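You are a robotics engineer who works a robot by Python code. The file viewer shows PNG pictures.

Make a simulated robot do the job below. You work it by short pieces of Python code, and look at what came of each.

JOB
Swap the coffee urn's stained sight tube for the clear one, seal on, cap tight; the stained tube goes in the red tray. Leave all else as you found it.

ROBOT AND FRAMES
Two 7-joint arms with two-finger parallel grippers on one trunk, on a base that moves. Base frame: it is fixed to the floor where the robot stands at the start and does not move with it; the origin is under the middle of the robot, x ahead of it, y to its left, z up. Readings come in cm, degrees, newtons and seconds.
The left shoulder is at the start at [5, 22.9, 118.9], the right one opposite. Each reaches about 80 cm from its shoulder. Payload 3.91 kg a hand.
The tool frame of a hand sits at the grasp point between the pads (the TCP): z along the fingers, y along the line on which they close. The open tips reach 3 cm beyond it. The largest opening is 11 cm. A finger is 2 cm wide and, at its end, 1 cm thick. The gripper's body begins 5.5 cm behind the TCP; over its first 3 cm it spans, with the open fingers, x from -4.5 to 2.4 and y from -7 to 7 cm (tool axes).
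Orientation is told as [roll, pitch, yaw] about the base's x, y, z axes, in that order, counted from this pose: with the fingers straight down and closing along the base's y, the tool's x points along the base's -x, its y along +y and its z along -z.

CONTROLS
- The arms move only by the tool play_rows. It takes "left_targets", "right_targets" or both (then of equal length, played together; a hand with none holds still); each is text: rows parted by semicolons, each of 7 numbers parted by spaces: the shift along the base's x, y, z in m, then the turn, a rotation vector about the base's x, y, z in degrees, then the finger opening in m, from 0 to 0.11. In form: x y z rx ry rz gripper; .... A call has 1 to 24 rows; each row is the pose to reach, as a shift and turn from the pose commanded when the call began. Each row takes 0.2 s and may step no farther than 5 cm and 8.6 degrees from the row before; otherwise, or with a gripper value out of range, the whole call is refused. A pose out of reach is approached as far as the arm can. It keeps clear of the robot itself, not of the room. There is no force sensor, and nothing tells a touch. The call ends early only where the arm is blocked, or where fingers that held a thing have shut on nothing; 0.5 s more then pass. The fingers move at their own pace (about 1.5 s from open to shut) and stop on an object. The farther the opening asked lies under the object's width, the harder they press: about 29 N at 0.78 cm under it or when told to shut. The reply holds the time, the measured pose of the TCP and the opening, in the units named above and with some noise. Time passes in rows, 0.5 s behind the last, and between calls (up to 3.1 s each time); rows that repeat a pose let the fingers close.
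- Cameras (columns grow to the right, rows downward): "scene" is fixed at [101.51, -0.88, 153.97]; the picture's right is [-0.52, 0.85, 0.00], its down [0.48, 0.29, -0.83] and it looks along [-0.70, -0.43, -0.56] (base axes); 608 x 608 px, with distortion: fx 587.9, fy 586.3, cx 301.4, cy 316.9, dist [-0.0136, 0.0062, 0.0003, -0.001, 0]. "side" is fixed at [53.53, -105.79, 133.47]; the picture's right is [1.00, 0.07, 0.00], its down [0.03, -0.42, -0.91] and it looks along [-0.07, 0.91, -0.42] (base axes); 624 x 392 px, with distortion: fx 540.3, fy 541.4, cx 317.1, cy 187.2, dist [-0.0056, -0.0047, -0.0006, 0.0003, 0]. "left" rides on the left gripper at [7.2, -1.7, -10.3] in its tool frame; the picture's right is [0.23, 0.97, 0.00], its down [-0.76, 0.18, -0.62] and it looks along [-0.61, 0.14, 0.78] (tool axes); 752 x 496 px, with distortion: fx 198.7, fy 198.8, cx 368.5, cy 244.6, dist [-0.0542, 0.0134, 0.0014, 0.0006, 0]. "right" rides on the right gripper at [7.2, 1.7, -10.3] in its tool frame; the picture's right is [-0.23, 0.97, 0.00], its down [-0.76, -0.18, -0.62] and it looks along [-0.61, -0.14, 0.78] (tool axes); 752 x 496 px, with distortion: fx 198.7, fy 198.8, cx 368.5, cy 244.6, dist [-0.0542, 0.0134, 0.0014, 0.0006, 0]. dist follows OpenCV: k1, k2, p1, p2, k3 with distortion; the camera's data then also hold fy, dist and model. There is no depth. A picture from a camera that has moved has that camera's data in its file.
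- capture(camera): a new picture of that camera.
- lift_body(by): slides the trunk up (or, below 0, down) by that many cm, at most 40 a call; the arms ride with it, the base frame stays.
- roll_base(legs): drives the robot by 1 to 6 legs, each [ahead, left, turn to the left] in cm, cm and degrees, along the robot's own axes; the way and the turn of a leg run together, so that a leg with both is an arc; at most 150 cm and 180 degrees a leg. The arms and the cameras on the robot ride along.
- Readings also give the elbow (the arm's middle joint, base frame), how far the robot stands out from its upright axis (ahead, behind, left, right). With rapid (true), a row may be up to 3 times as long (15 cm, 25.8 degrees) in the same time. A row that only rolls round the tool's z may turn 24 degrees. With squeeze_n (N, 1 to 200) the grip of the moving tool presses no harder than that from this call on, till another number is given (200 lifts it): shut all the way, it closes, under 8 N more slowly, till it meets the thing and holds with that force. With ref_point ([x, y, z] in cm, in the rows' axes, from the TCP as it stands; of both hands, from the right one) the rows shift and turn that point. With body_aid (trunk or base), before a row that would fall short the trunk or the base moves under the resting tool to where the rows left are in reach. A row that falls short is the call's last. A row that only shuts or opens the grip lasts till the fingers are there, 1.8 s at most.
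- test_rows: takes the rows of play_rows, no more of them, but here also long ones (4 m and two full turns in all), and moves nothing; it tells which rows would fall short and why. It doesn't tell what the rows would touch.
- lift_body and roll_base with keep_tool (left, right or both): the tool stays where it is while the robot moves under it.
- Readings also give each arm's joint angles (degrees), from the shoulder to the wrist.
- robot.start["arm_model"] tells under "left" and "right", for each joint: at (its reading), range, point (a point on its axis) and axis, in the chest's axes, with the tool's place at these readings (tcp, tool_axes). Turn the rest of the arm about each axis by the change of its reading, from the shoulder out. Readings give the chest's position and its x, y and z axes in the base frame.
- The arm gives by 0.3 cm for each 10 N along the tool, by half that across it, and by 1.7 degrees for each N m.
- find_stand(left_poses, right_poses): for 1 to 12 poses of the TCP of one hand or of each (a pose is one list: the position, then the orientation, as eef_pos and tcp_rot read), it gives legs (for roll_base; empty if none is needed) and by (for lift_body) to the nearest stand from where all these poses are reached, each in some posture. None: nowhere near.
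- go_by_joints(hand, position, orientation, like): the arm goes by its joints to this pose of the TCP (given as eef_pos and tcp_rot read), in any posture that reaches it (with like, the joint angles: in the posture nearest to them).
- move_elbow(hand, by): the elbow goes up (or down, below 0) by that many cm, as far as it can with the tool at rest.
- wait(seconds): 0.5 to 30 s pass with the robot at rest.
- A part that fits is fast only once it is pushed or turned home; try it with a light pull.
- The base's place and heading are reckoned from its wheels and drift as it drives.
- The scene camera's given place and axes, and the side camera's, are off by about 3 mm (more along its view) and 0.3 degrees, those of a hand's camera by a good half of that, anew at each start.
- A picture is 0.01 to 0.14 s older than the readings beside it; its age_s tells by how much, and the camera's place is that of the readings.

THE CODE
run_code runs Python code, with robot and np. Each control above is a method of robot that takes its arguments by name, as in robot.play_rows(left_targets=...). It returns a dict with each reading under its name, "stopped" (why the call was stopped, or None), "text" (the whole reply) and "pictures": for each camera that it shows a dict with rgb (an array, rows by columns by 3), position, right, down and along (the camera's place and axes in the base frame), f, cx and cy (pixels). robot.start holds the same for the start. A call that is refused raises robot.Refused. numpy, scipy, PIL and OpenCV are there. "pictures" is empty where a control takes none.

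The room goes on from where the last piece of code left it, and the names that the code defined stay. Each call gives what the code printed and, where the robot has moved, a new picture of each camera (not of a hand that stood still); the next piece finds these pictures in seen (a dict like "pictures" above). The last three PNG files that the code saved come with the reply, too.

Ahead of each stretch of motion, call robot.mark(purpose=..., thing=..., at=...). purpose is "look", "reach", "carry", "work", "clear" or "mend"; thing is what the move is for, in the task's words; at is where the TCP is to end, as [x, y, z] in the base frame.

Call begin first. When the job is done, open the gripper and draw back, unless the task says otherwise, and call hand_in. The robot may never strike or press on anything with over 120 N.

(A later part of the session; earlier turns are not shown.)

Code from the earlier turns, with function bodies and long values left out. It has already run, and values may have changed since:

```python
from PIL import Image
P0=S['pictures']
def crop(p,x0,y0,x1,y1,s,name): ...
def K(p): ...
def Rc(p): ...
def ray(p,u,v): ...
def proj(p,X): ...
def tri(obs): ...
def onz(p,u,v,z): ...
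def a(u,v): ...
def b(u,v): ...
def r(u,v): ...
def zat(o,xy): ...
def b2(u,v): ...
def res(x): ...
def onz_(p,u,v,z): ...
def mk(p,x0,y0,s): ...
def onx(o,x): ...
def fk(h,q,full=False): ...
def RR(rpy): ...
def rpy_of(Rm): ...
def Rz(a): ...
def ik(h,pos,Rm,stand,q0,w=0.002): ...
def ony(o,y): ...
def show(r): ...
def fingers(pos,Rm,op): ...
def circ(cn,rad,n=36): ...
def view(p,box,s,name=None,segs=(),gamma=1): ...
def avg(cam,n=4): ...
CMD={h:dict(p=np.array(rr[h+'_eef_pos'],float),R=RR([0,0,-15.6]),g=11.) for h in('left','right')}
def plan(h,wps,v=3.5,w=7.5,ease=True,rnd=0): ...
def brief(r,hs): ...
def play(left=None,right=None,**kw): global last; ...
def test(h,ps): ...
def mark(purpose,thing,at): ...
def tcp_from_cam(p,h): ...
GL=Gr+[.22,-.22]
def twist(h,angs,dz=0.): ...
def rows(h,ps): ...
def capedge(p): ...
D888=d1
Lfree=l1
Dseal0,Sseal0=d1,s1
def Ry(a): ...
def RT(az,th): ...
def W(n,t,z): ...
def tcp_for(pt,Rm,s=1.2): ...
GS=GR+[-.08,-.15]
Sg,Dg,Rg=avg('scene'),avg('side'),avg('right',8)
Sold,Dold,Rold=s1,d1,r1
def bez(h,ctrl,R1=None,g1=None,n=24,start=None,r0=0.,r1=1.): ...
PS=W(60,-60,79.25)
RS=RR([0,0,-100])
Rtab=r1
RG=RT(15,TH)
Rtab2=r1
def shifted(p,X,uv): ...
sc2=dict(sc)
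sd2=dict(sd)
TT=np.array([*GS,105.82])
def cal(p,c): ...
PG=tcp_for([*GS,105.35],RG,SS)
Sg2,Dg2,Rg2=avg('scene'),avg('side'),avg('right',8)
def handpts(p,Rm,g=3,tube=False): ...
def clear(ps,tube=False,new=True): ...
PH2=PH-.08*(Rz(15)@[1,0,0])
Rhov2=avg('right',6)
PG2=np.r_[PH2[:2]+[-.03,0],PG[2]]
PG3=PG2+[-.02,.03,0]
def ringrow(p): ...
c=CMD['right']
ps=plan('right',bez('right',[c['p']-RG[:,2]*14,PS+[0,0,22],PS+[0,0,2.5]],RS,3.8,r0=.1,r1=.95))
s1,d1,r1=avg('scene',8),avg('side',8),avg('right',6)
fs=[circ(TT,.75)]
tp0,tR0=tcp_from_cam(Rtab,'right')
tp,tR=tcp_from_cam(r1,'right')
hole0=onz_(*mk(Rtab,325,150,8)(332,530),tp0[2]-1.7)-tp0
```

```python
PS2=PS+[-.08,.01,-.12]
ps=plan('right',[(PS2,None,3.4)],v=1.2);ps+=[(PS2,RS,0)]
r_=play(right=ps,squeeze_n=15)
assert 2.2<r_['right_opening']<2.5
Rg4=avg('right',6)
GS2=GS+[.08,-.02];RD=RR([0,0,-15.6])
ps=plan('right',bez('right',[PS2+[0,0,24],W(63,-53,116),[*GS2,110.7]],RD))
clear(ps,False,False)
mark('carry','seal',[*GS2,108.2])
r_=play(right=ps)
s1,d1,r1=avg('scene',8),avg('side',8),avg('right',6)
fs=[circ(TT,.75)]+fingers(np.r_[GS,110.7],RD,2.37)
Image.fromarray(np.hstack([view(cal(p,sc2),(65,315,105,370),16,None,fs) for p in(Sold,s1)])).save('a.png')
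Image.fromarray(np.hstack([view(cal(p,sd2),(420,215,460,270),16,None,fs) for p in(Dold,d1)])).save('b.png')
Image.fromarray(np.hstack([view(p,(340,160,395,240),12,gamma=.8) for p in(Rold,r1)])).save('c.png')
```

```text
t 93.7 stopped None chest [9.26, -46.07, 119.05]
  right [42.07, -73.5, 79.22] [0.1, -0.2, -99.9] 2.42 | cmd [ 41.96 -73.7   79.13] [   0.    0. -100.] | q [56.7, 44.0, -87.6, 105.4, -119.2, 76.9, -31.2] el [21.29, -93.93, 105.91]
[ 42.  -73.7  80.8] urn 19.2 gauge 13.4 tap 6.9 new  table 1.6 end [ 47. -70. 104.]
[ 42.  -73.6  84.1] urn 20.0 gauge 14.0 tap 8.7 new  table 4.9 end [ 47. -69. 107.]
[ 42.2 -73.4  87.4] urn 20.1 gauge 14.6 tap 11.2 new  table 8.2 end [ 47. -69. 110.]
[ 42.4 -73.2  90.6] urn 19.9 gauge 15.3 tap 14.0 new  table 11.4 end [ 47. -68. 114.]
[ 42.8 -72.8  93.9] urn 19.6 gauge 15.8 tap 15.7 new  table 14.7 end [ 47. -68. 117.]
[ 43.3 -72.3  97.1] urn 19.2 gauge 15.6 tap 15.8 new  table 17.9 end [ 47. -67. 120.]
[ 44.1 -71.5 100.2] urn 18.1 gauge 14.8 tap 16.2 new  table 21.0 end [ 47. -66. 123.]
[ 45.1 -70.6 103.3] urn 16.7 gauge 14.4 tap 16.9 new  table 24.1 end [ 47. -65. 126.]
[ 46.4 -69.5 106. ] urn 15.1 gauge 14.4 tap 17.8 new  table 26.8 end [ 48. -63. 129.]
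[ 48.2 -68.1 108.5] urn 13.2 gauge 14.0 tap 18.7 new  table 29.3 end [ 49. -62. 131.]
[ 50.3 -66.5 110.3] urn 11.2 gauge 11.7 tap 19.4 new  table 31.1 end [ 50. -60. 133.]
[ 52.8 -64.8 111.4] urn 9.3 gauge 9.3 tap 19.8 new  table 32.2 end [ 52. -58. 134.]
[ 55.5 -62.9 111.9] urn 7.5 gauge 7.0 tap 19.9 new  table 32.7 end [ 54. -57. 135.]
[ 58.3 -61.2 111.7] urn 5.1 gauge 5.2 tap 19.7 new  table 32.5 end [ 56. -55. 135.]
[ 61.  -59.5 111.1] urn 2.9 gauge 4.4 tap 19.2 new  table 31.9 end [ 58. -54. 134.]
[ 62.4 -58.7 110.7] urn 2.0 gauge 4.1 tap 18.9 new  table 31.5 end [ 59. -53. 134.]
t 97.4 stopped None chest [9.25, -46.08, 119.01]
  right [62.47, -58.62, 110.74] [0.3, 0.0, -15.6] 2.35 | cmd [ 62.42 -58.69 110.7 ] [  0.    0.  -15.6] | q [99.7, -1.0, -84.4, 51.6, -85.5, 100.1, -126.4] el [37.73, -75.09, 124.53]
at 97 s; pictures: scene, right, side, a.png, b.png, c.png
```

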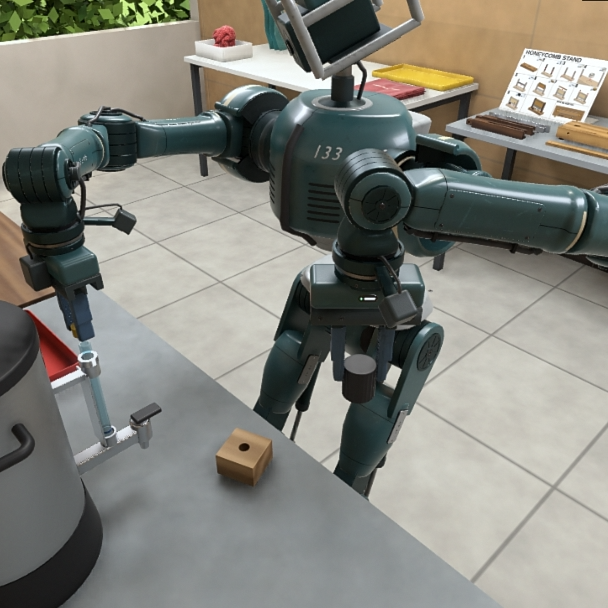

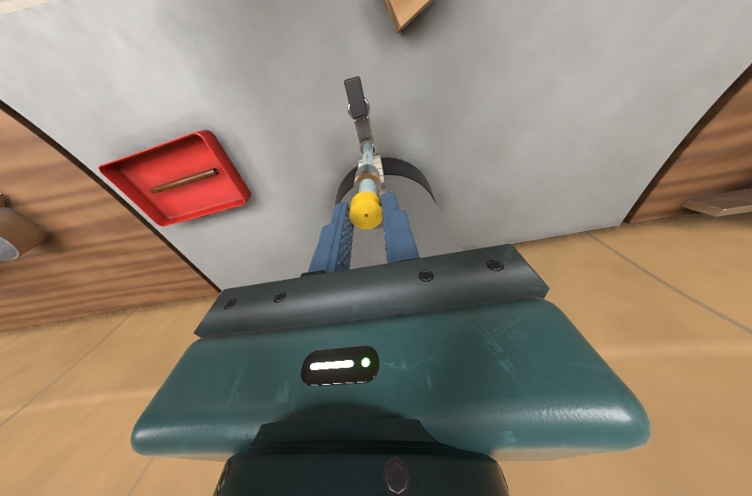

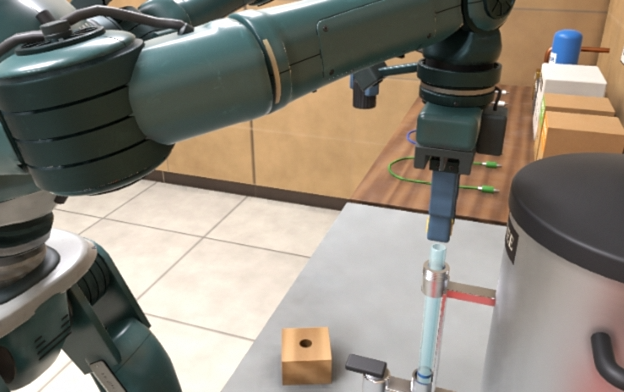

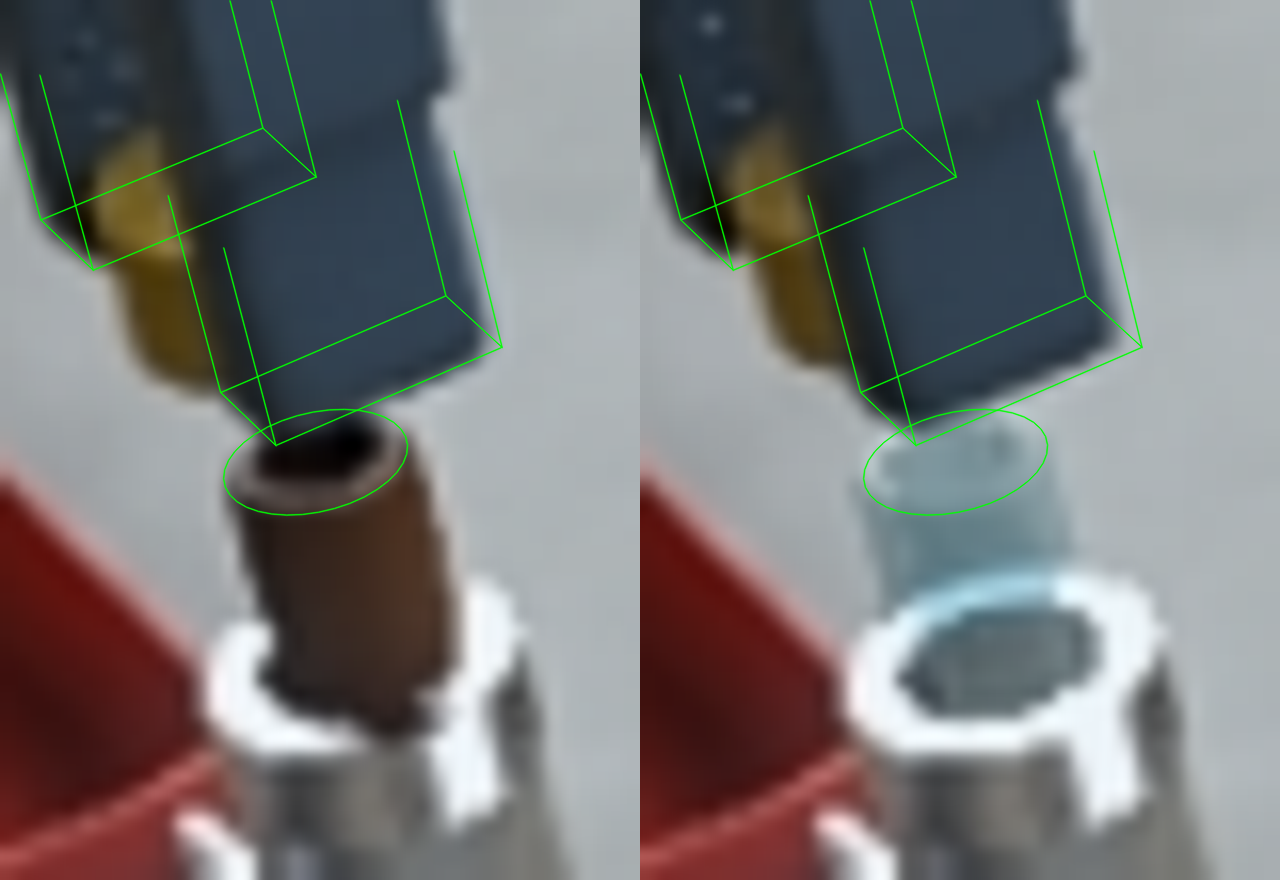

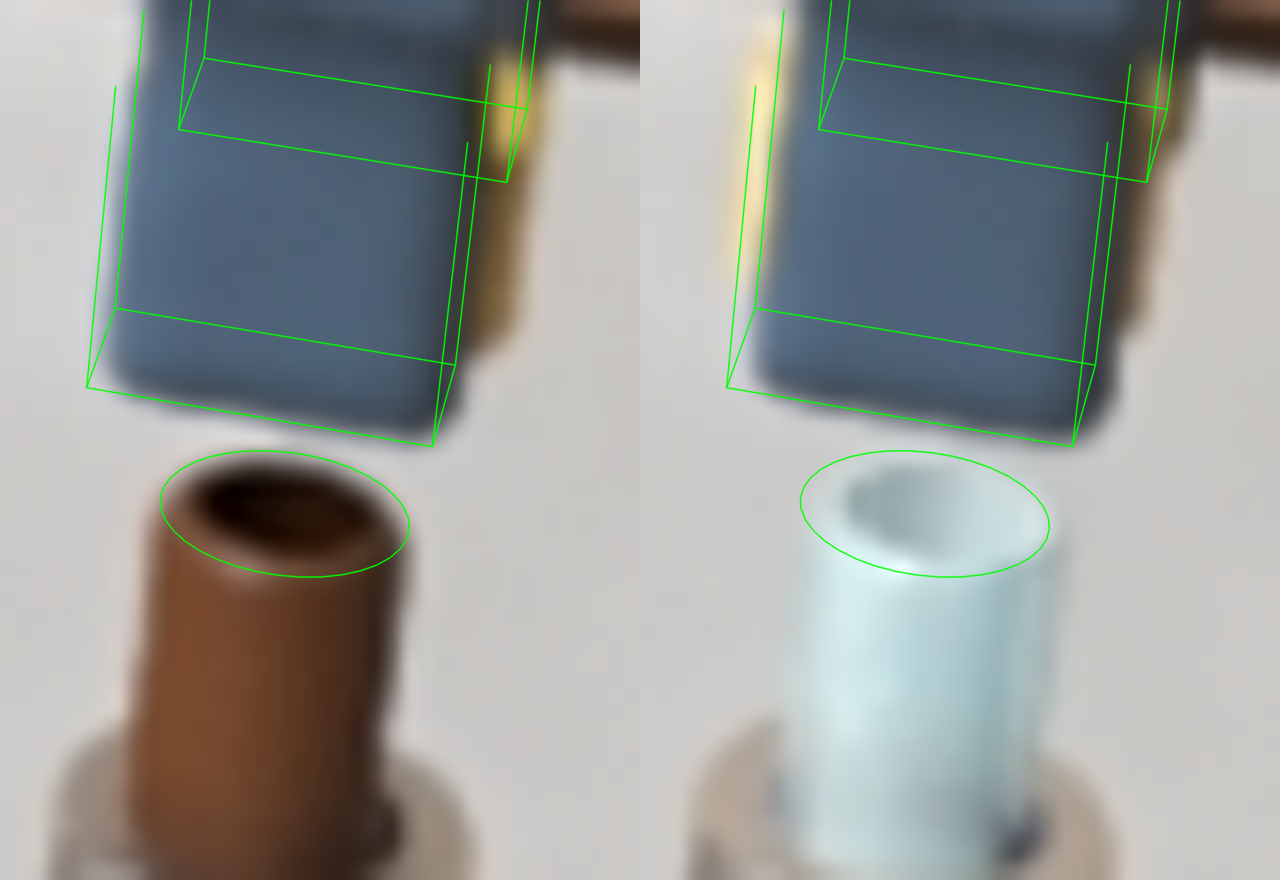

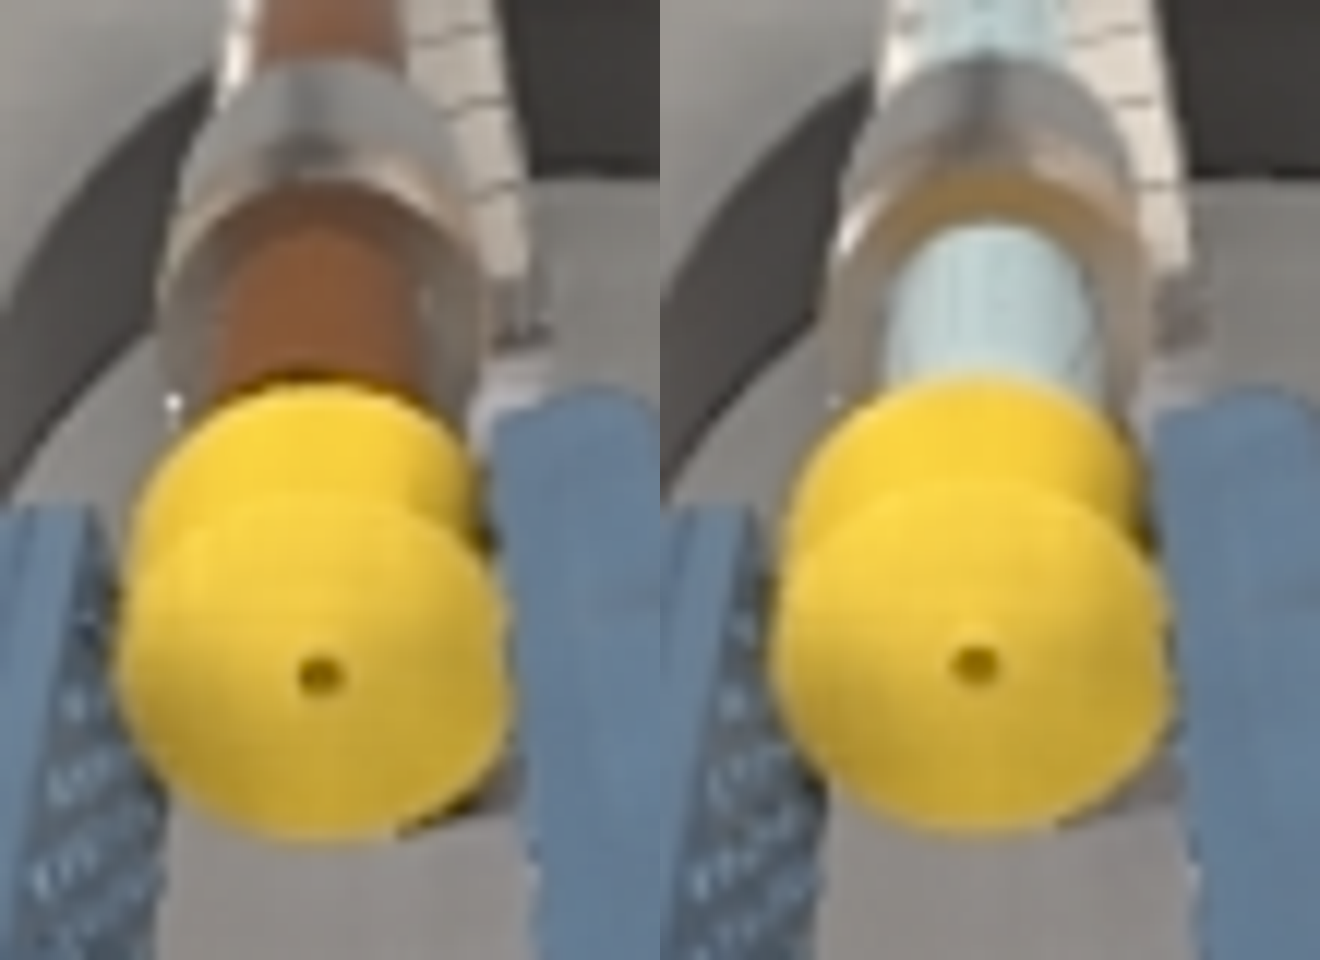

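```python
Rhov3=r1
GS3=GS2+[.13,.05]
mark('work','seal',[*GS3,108.0])
ps=[(np.r_[GS3,z],RD,0) for z in (110.1,109.5,109.1,108.8,108.5,108.2,107.95)]
r_=play(right=ps)
s1,d1,r1=avg('scene',8),avg('side',8),avg('right',8)
print(tcp_from_cam(r1,'right')[0],tcp_from_cam(Rg,'right')[0])
Image.fromarray(np.hstack([view(p,(65,325,105,380),16,gamma=.8) for p in(Sg,s1)])).save('a.png')
Image.fromarray(np.hstack([view(p,(418,228,458,283),16,gamma=.8) for p in(Dg,d1)])).save('b.png')
Image.fromarray(np.hstack([view(p,(340,160,395,240),9,gamma=.8) for p in(Rg,Rhov3,r1)])).save('c.png')
```

```text
t 99.1 stopped None chest [9.21, -46.06, 119.03]
  right [62.72, -58.57, 108.24] [0.3, 0.0, -15.8] 2.35 | cmd [ 62.55 -58.64 107.95] [  0.    0.  -15.6] | q [97.3, -0.6, -85.5, 52.8, -86.7, 97.6, -125.8] el [37.95, -75.45, 122.93]
[ 62.63900742 -58.51305773 108.29690318] [ 62.37969028 -58.52525209 108.40585851]
at 99 s; pictures: scene, right, side, a.png, b.png, c.png
```

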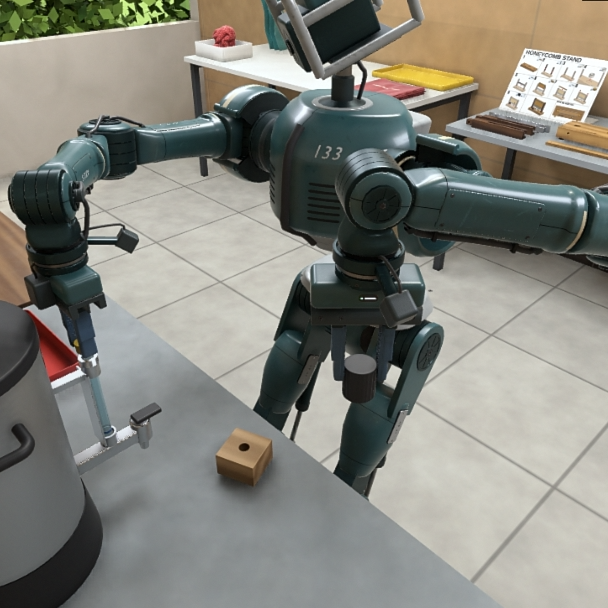

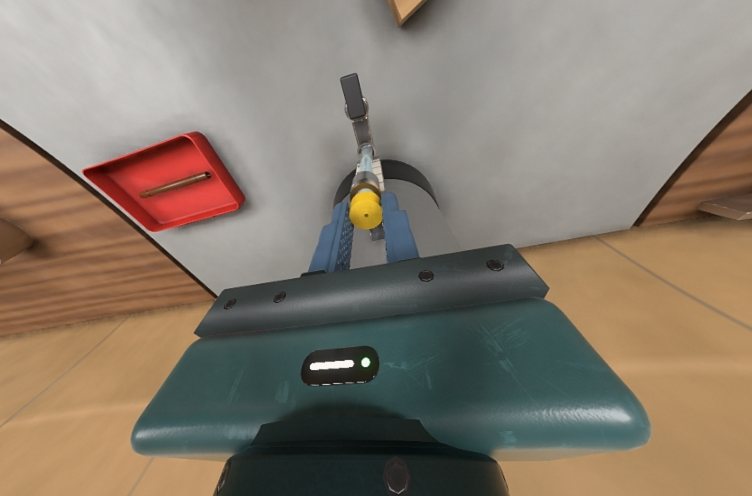

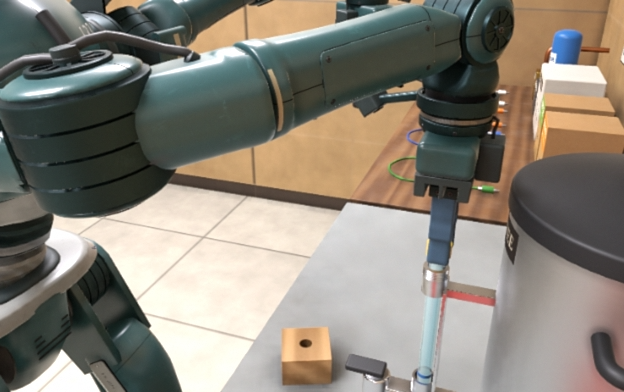

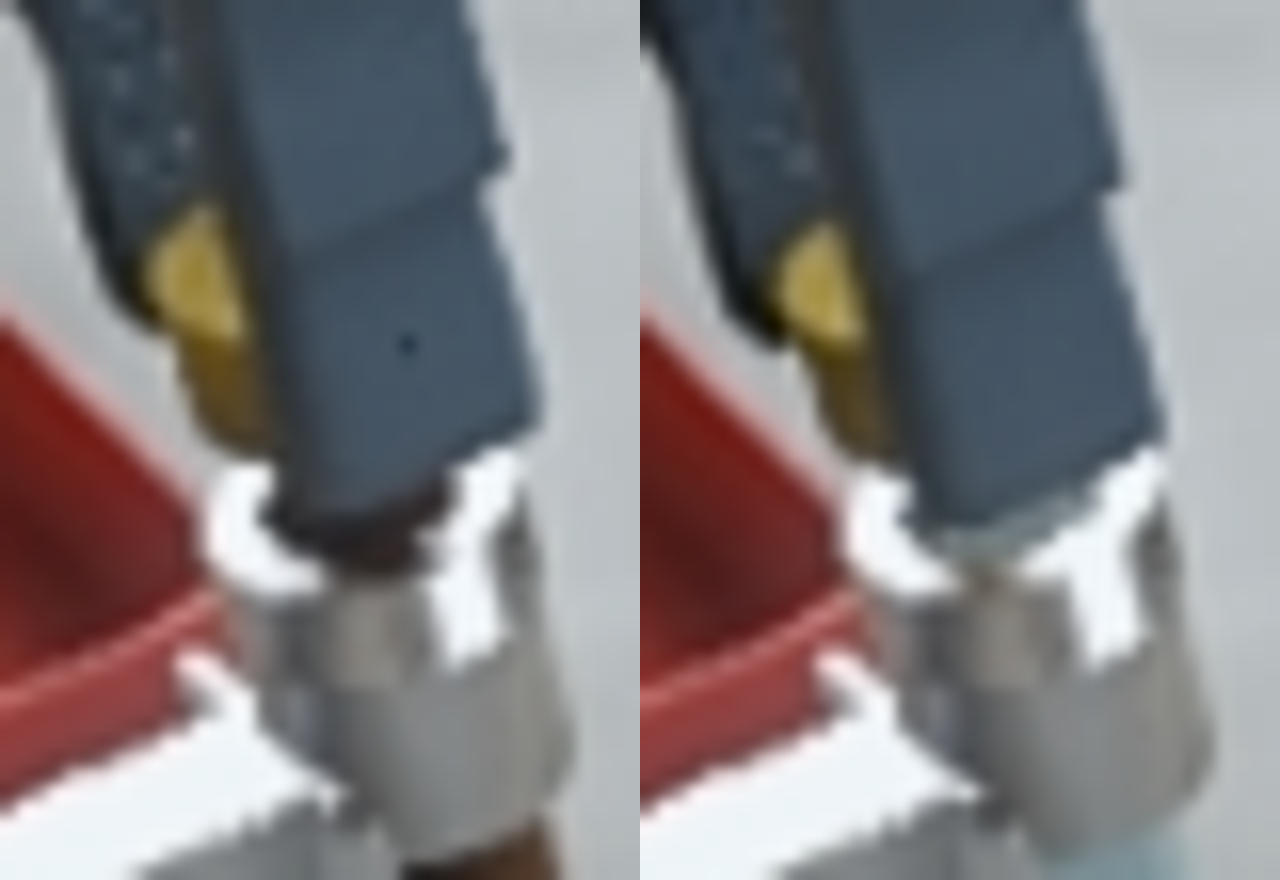

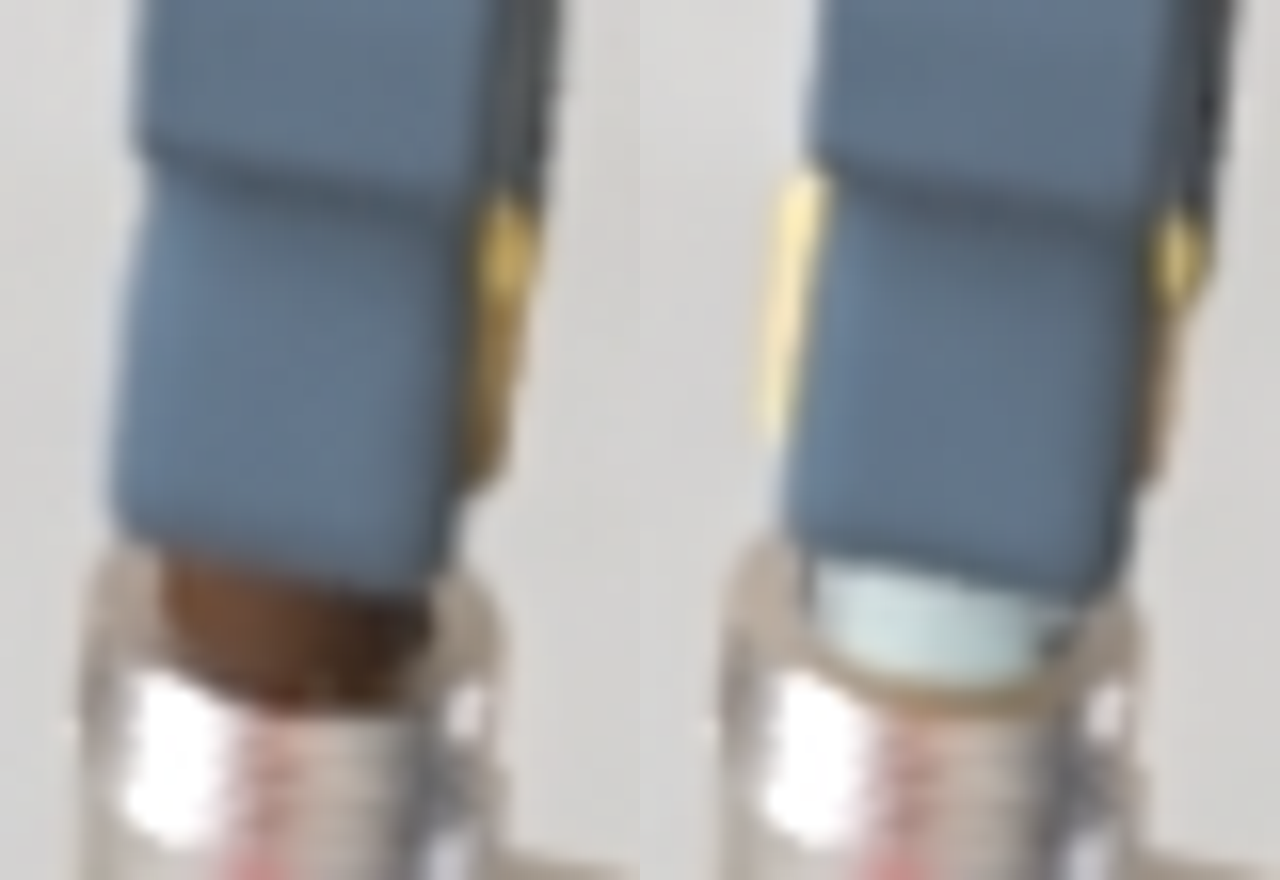

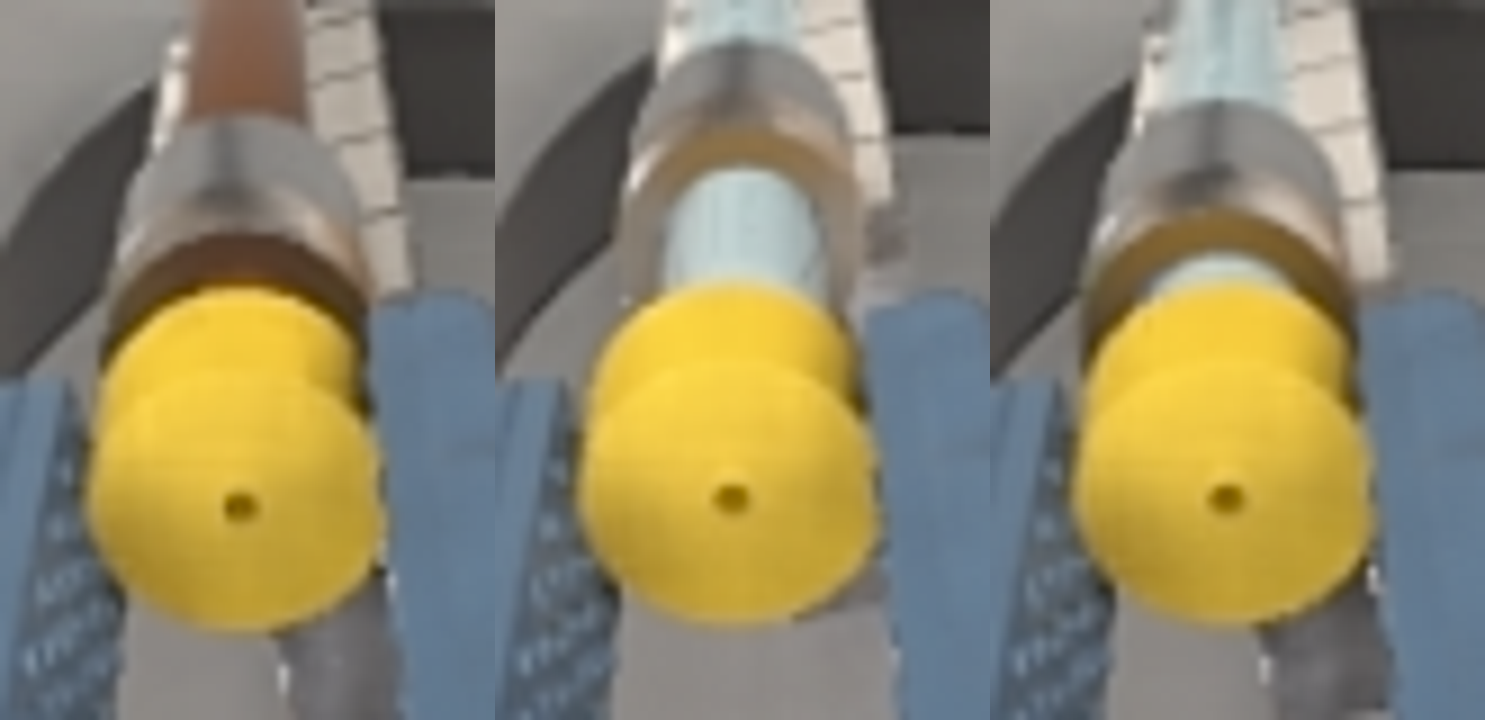

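```python
mark('clear','seal',[40,-84,113])
r_=play(right=[(CMD['right']['p'],RD,4.2)])
c=CMD['right']
st_=dict(p=c['p']+[0,0,2.2],R=RD,g=4.2)
pr=[(c['p']+[0,0,1.],RD,4.2),(st_['p'],RD,4.2)]
sv=CMD['right'];CMD['right']=st_
pr+=plan('right',bez('right',[c['p']+[-1,-1,6],[40,-84,113]],RD,6))
CMD['right']=sv
r_=play(right=pr)
s1,d1=avg('scene',8),avg('side',8);Sseal1,Dseal1=s1,d1
Image.fromarray(np.hstack([view(p,(65,328,110,383),14,gamma=.8) for p in(Sseal0,s1)])).save('a.png')
Image.fromarray(np.hstack([view(p,(415,230,460,300),14,gamma=.9) for p in(Dseal0,d1)])).save('b.png')
```

```text
t 99.7 stopped None chest [9.25, -46.06, 119.01]
  right [62.56, -58.5, 108.07] [0.3, 0.0, -15.8] 4.22 | cmd [ 62.55 -58.64 107.95] [  0.    0.  -15.6] | q [97.1, -0.5, -85.6, 53.2, -86.8, 97.4, -125.6] el [38.12, -75.8, 122.97]
t 102.9 stopped None chest [9.27, -46.06, 118.98]
  right [40.08, -83.83, 113.1] [-0.2, -0.1, -15.7] 5.94 | cmd [ 40. -84. 113.] [  0.    0.  -15.6] | q [106.1, 62.3, -84.3, 111.6, -75.3, 105.7, -128.2] el [15.61, -99.33, 123.82]
at 103 s; pictures: scene, right, side, a.png, b.png
```

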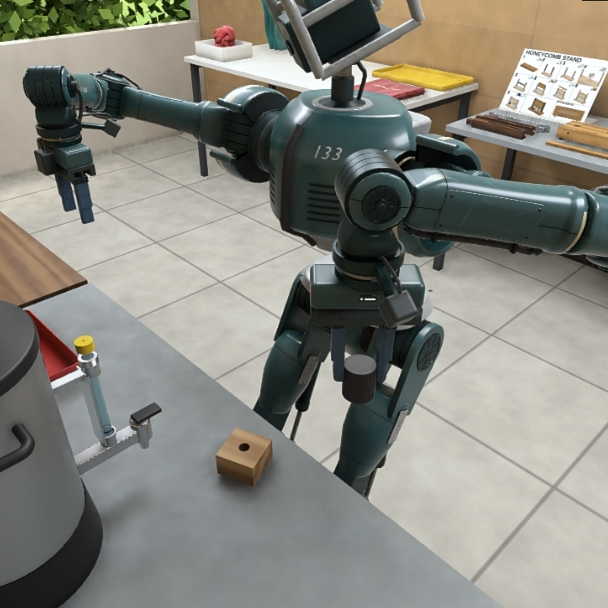

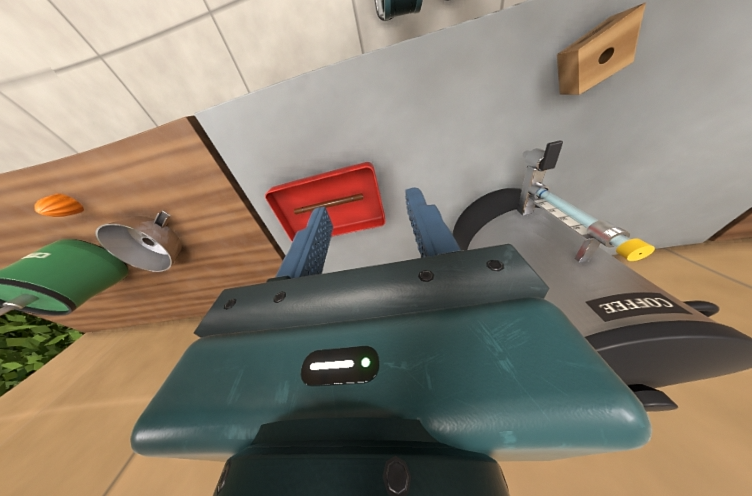

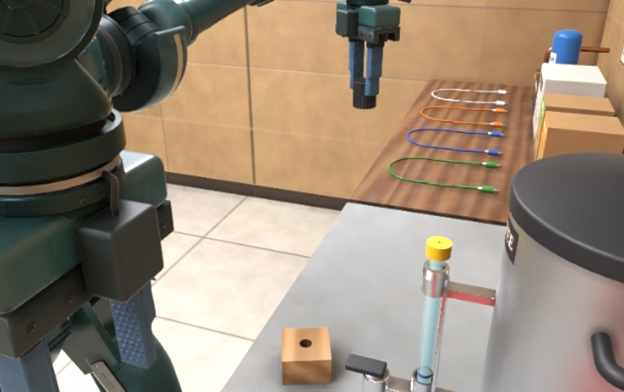

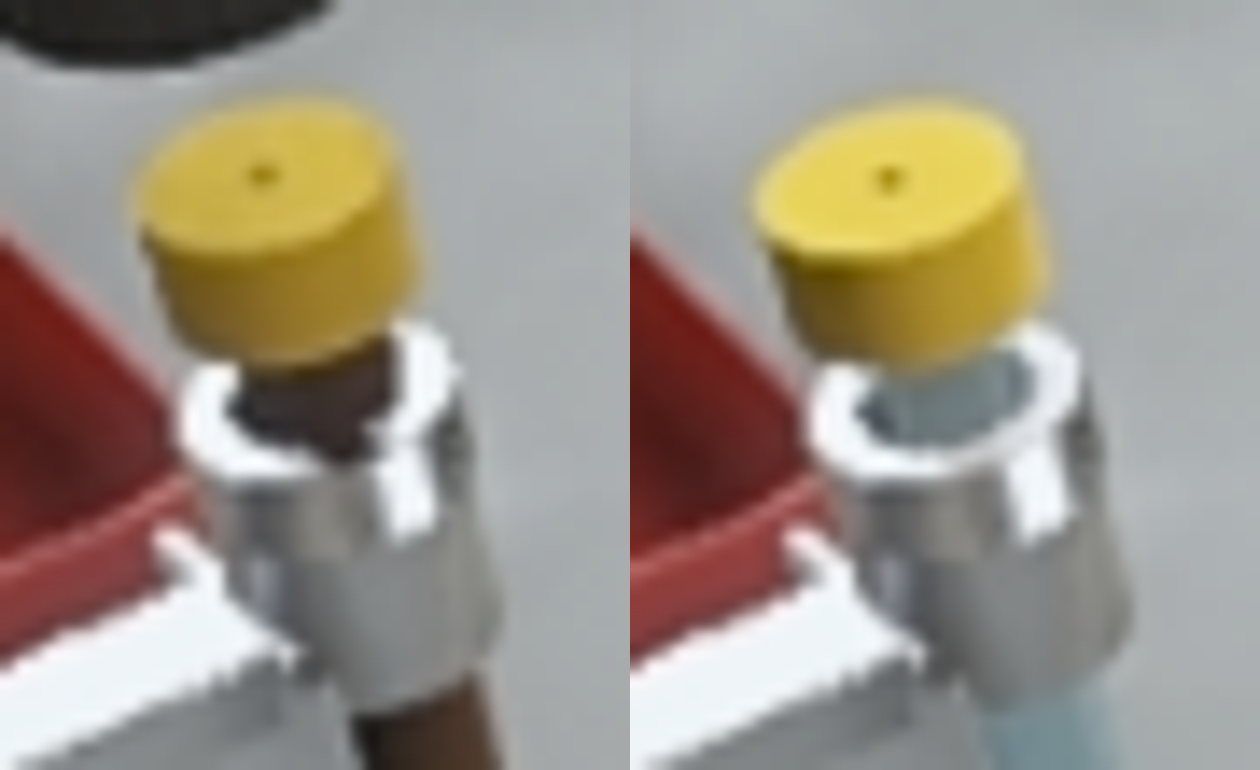

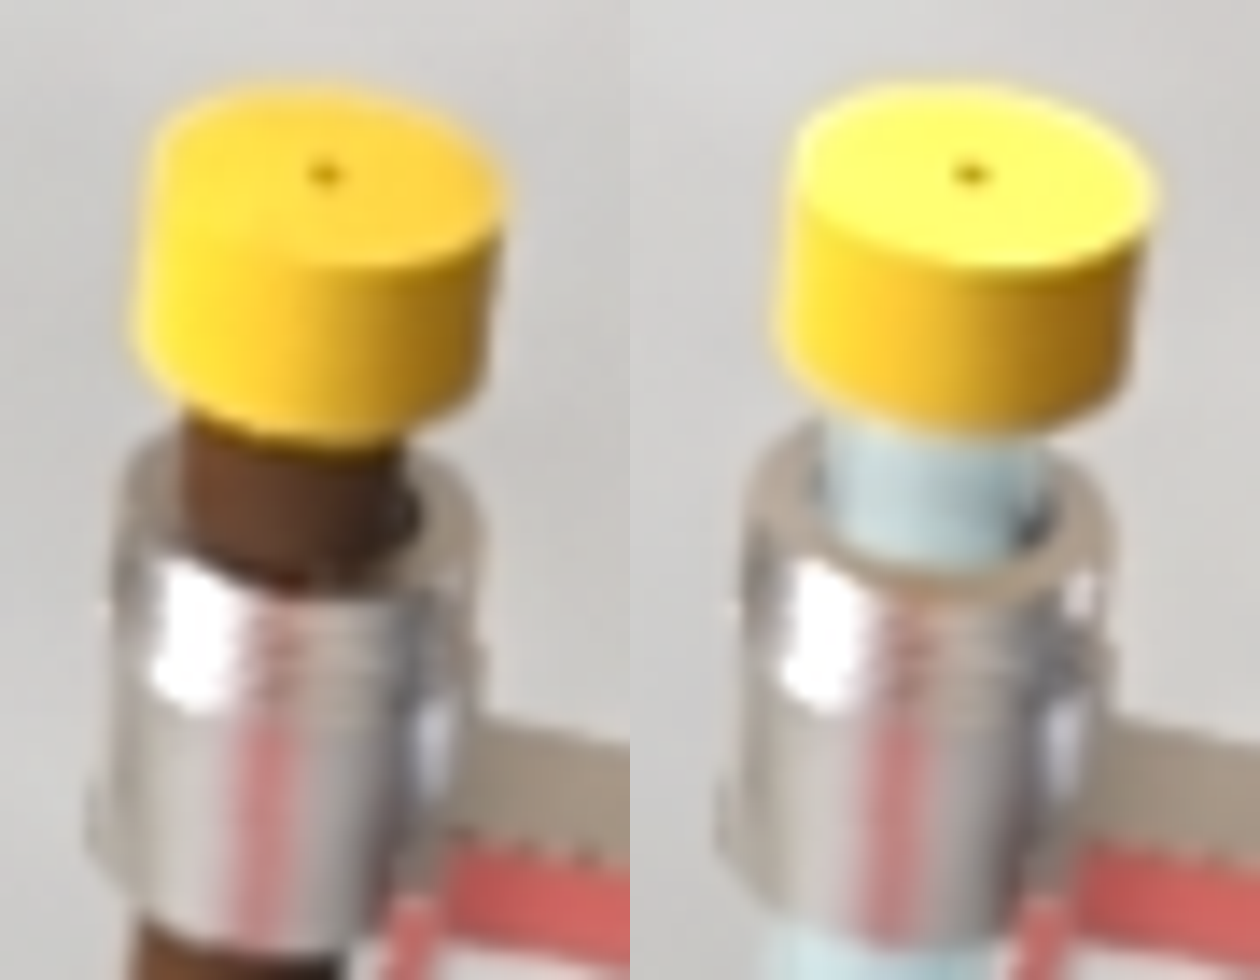

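```python
GL2=GL+[-.06,.03];RC=RR([0,0,-79.6])
ps=plan('left',bez('left',[[59,-48,116],[*GL2,112.8]],RC),v=3.3)
test('left',ps);clear(ps,False,False)
mark('carry','cap',[*GL2,108.5])
r_=play(left=ps)
s1,d1,l1=avg('scene',8),avg('side',8),avg('left',6)
AX=np.array(tri([(sc2,*a(332,191)[1:]),(sd2,*b(717,113)[1:])])[0]);print(AX)
def capm(zt): return [circ([*AX[:2],zt],1.82),circ([*AX[:2],zt-3.75],1.82)]
Image.fromarray(np.hstack([view(cal(P0['scene'],sc2),(55,300,110,385),12,None,capm(AX[2]),gamma=.7),view(cal(s1,sc2),(55,300,110,385),12,None,capm(AX[2]+.38+112.8-108.55),gamma=.7)])).save('a.png')
Image.fromarray(np.hstack([view(cal(D888,sd2),(412,185,467,300),10,None,capm(AX[2]+.38),gamma=.7),view(cal(d1,sd2),(412,185,467,300),10,None,capm(AX[2]+.38+112.8-108.55),gamma=.7)])).save('b.png')
Image.fromarray(np.hstack([view(p,(325,160,415,260),7,gamma=.7) for p in(Lfree,l1)])).save('c.png')
```

```text
every row is in reach
[ 55.2 -22.6 114.6] urn 29.6 gauge 33.3 tap 36.8 new  table 35.4 end [ 61. -24. 138.]
[ 55.7 -25.9 114.7] urn 26.5 gauge 30.6 tap 34.4 new  table 35.5 end [ 62. -27. 138.]
[ 56.2 -29.1 114.9] urn 23.6 gauge 28.0 tap 32.2 new  table 35.7 end [ 63. -29. 138.]
[ 56.8 -32.3 114.9] urn 20.6 gauge 25.0 tap 30.1 new  table 35.7 end [ 63. -32. 138.]
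[ 57.3 -35.6 115. ] urn 17.8 gauge 22.0 tap 28.2 new  table 35.8 end [ 64. -35. 138.]
[ 57.9 -38.8 115. ] urn 15.1 gauge 19.0 tap 26.6 new  table 35.8 end [ 64. -37. 138.]
[ 58.5 -42.  114.9] urn 12.5 gauge 16.1 tap 25.2 new  table 35.7 end [ 65. -40. 138.]
[ 59.1 -45.2 114.8] urn 10.1 gauge 13.4 tap 24.1 new  table 35.6 end [ 65. -43. 138.]
[ 59.8 -48.5 114.5] urn 7.8 gauge 10.9 tap 23.1 new  table 35.3 end [ 65. -45. 138.]
[ 60.5 -51.6 114.2] urn 5.9 gauge 8.7 tap 22.3 new  table 35.0 end [ 66. -48. 137.]
[ 61.3 -54.7 113.7] urn 4.5 gauge 7.2 tap 21.7 new  table 34.5 end [ 66. -50. 137.]
[ 62.1 -57.4 113.1] urn 3.6 gauge 6.4 tap 21.2 new  table 33.9 end [ 66. -52. 136.]
[ 62.4 -58.6 112.8] urn 3.3 gauge 6.1 tap 20.9 new  table 33.6 end [ 66. -53. 136.]
t 106.0 stopped None chest [9.4, -46.07, 119.05]
  left [62.5, -58.51, 112.8] [0.0, 0.0, -79.7] 3.6 | cmd [ 62.44 -58.63 112.8 ] [  0.    0.  -79.6] | q [120.1, 2.2, -121.4, 58.1, -48.8, 84.2, 160.8] el [46.43, -33.33, 133.74]
[ 62.37 -58.68 106.82]
at 106 s; pictures: scene, left, side, a.png, b.png, c.png
```

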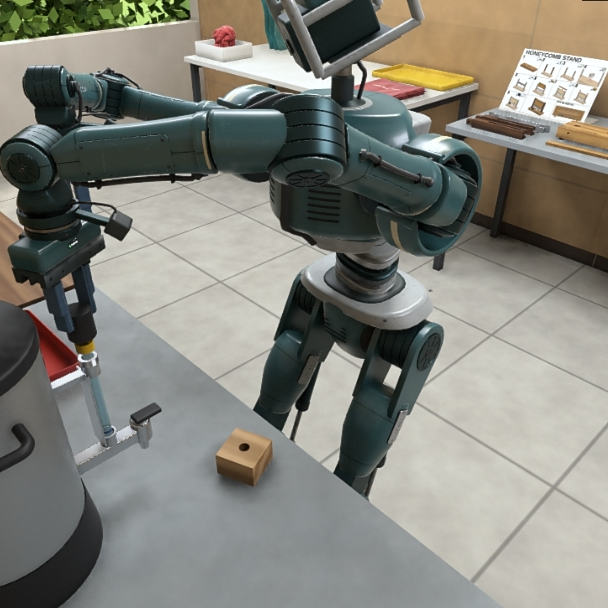

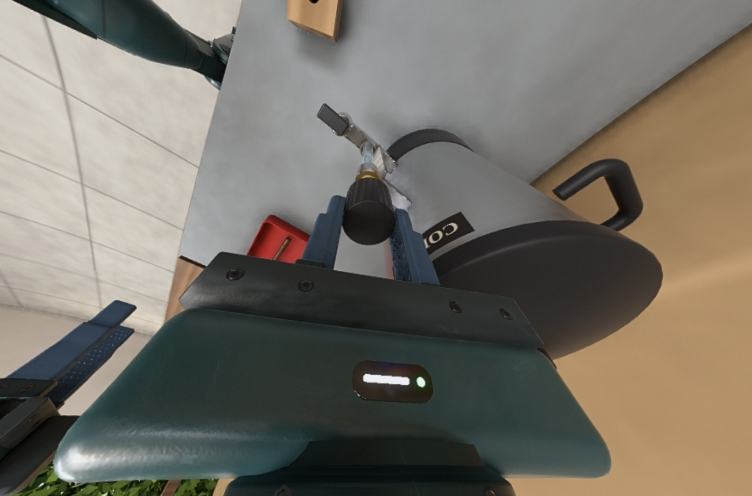

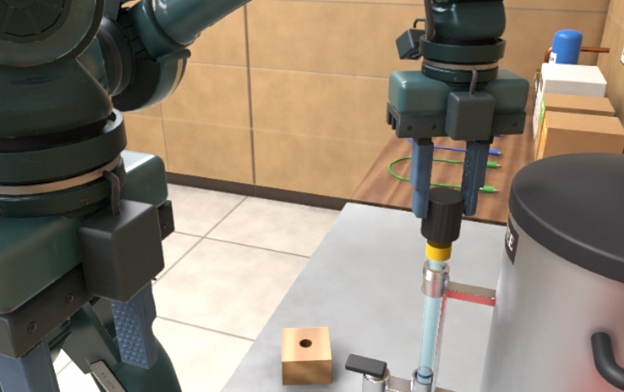

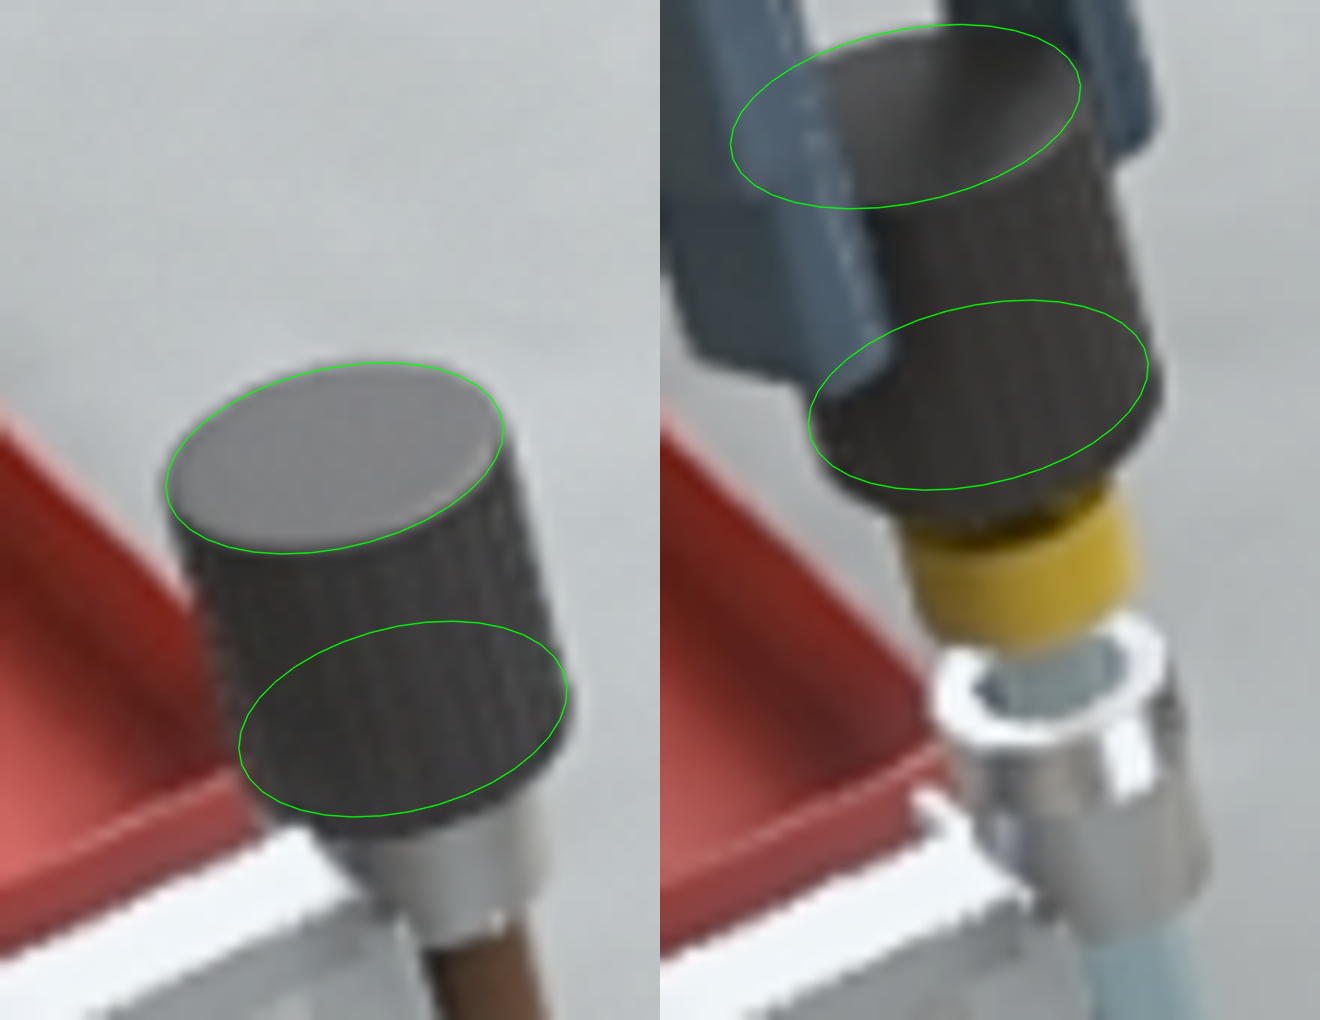

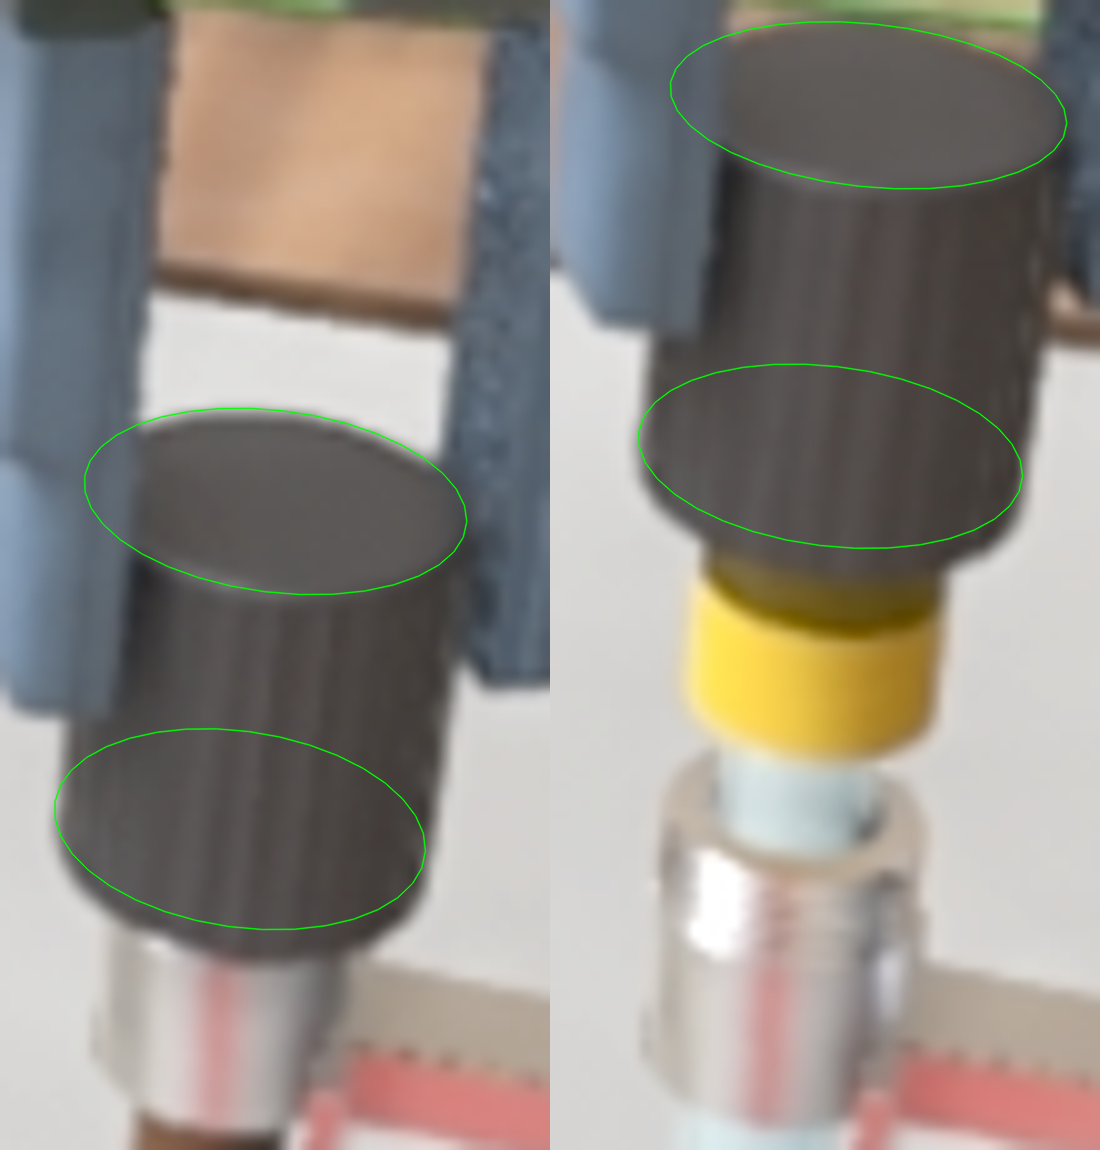

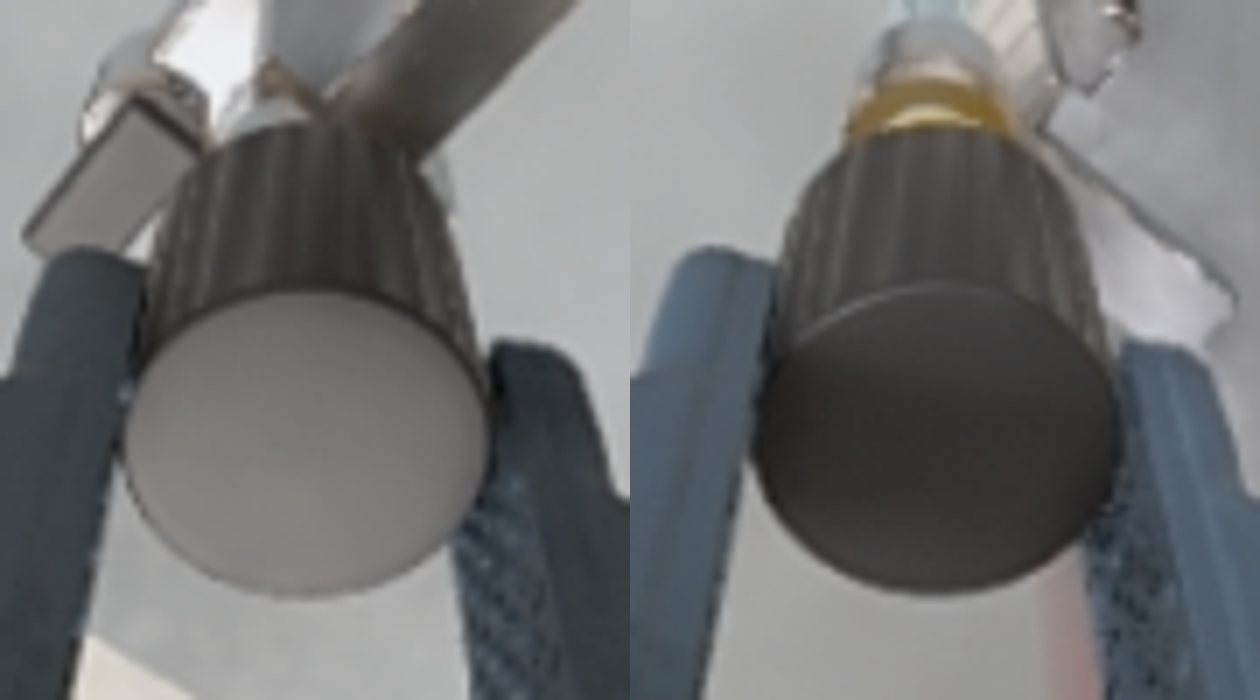

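```python
GL3=GL2+[0,-.02]
ps=[(np.r_[GL3,z],RC,0) for z in (112.3,111.6,110.8,110.0,109.4,109.0,108.7,108.42)]
r_=play(left=ps)
Dset=avg('side',6);Lset=avg('left',6);print(capedge(Dset),tcp_from_cam(Lset,'left')[0])
assert r_['left_eef_pos'][2]<108.9
mark('work','cap',[*GL3,108.3])
ps=twist('left',-np.cumsum([8]+[16]*17+[10,6]),-.1)
r_=play(left=ps)
s1,d1,l1=avg('scene'),avg('side',6),avg('left',8)
tp,tR=tcp_from_cam(l1,'left');print(tp,rpy_of(tR),capedge(d1))
Image.fromarray(np.hstack([view(p,(410,220,470,310),8,gamma=.7) for p in(D888,Dset,d1)])).save('a.png')
Image.fromarray(np.hstack([view(p,(325,160,415,260),7,gamma=.7) for p in(Lset,l1)])).save('c.png')
```

```text
t 107.8 stopped None chest [9.35, -46.09, 119.06]
  left [62.51, -58.69, 108.76] [0.0, 0.0, -79.7] 3.55 | cmd [ 62.44 -58.65 108.42] [  0.    0.  -79.6] | q [117.0, 2.7, -122.8, 61.2, -50.7, 79.1, 162.3] el [47.28, -33.07, 132.02]
280.8017195999298 [ 62.57656147 -58.70761534 108.74604831]
t 112.3 stopped None chest [9.38, -46.08, 119.0]
  left [62.57, -58.51, 108.6] [0.0, -0.1, -15.4] 3.57 | cmd [ 62.44 -58.65 108.32] [  0.    0.  -15.6] | q [103.2, 7.9, -96.1, 61.5, -76.6, 92.4, -126.6] el [50.19, -31.3, 125.62]
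[ 62.57055289 -58.65689328 108.60304719] [ -0.03269497  -0.11137771 -15.42219535] 281.5241102181401
at 112 s; pictures: scene, left, side, a.png, c.png
```

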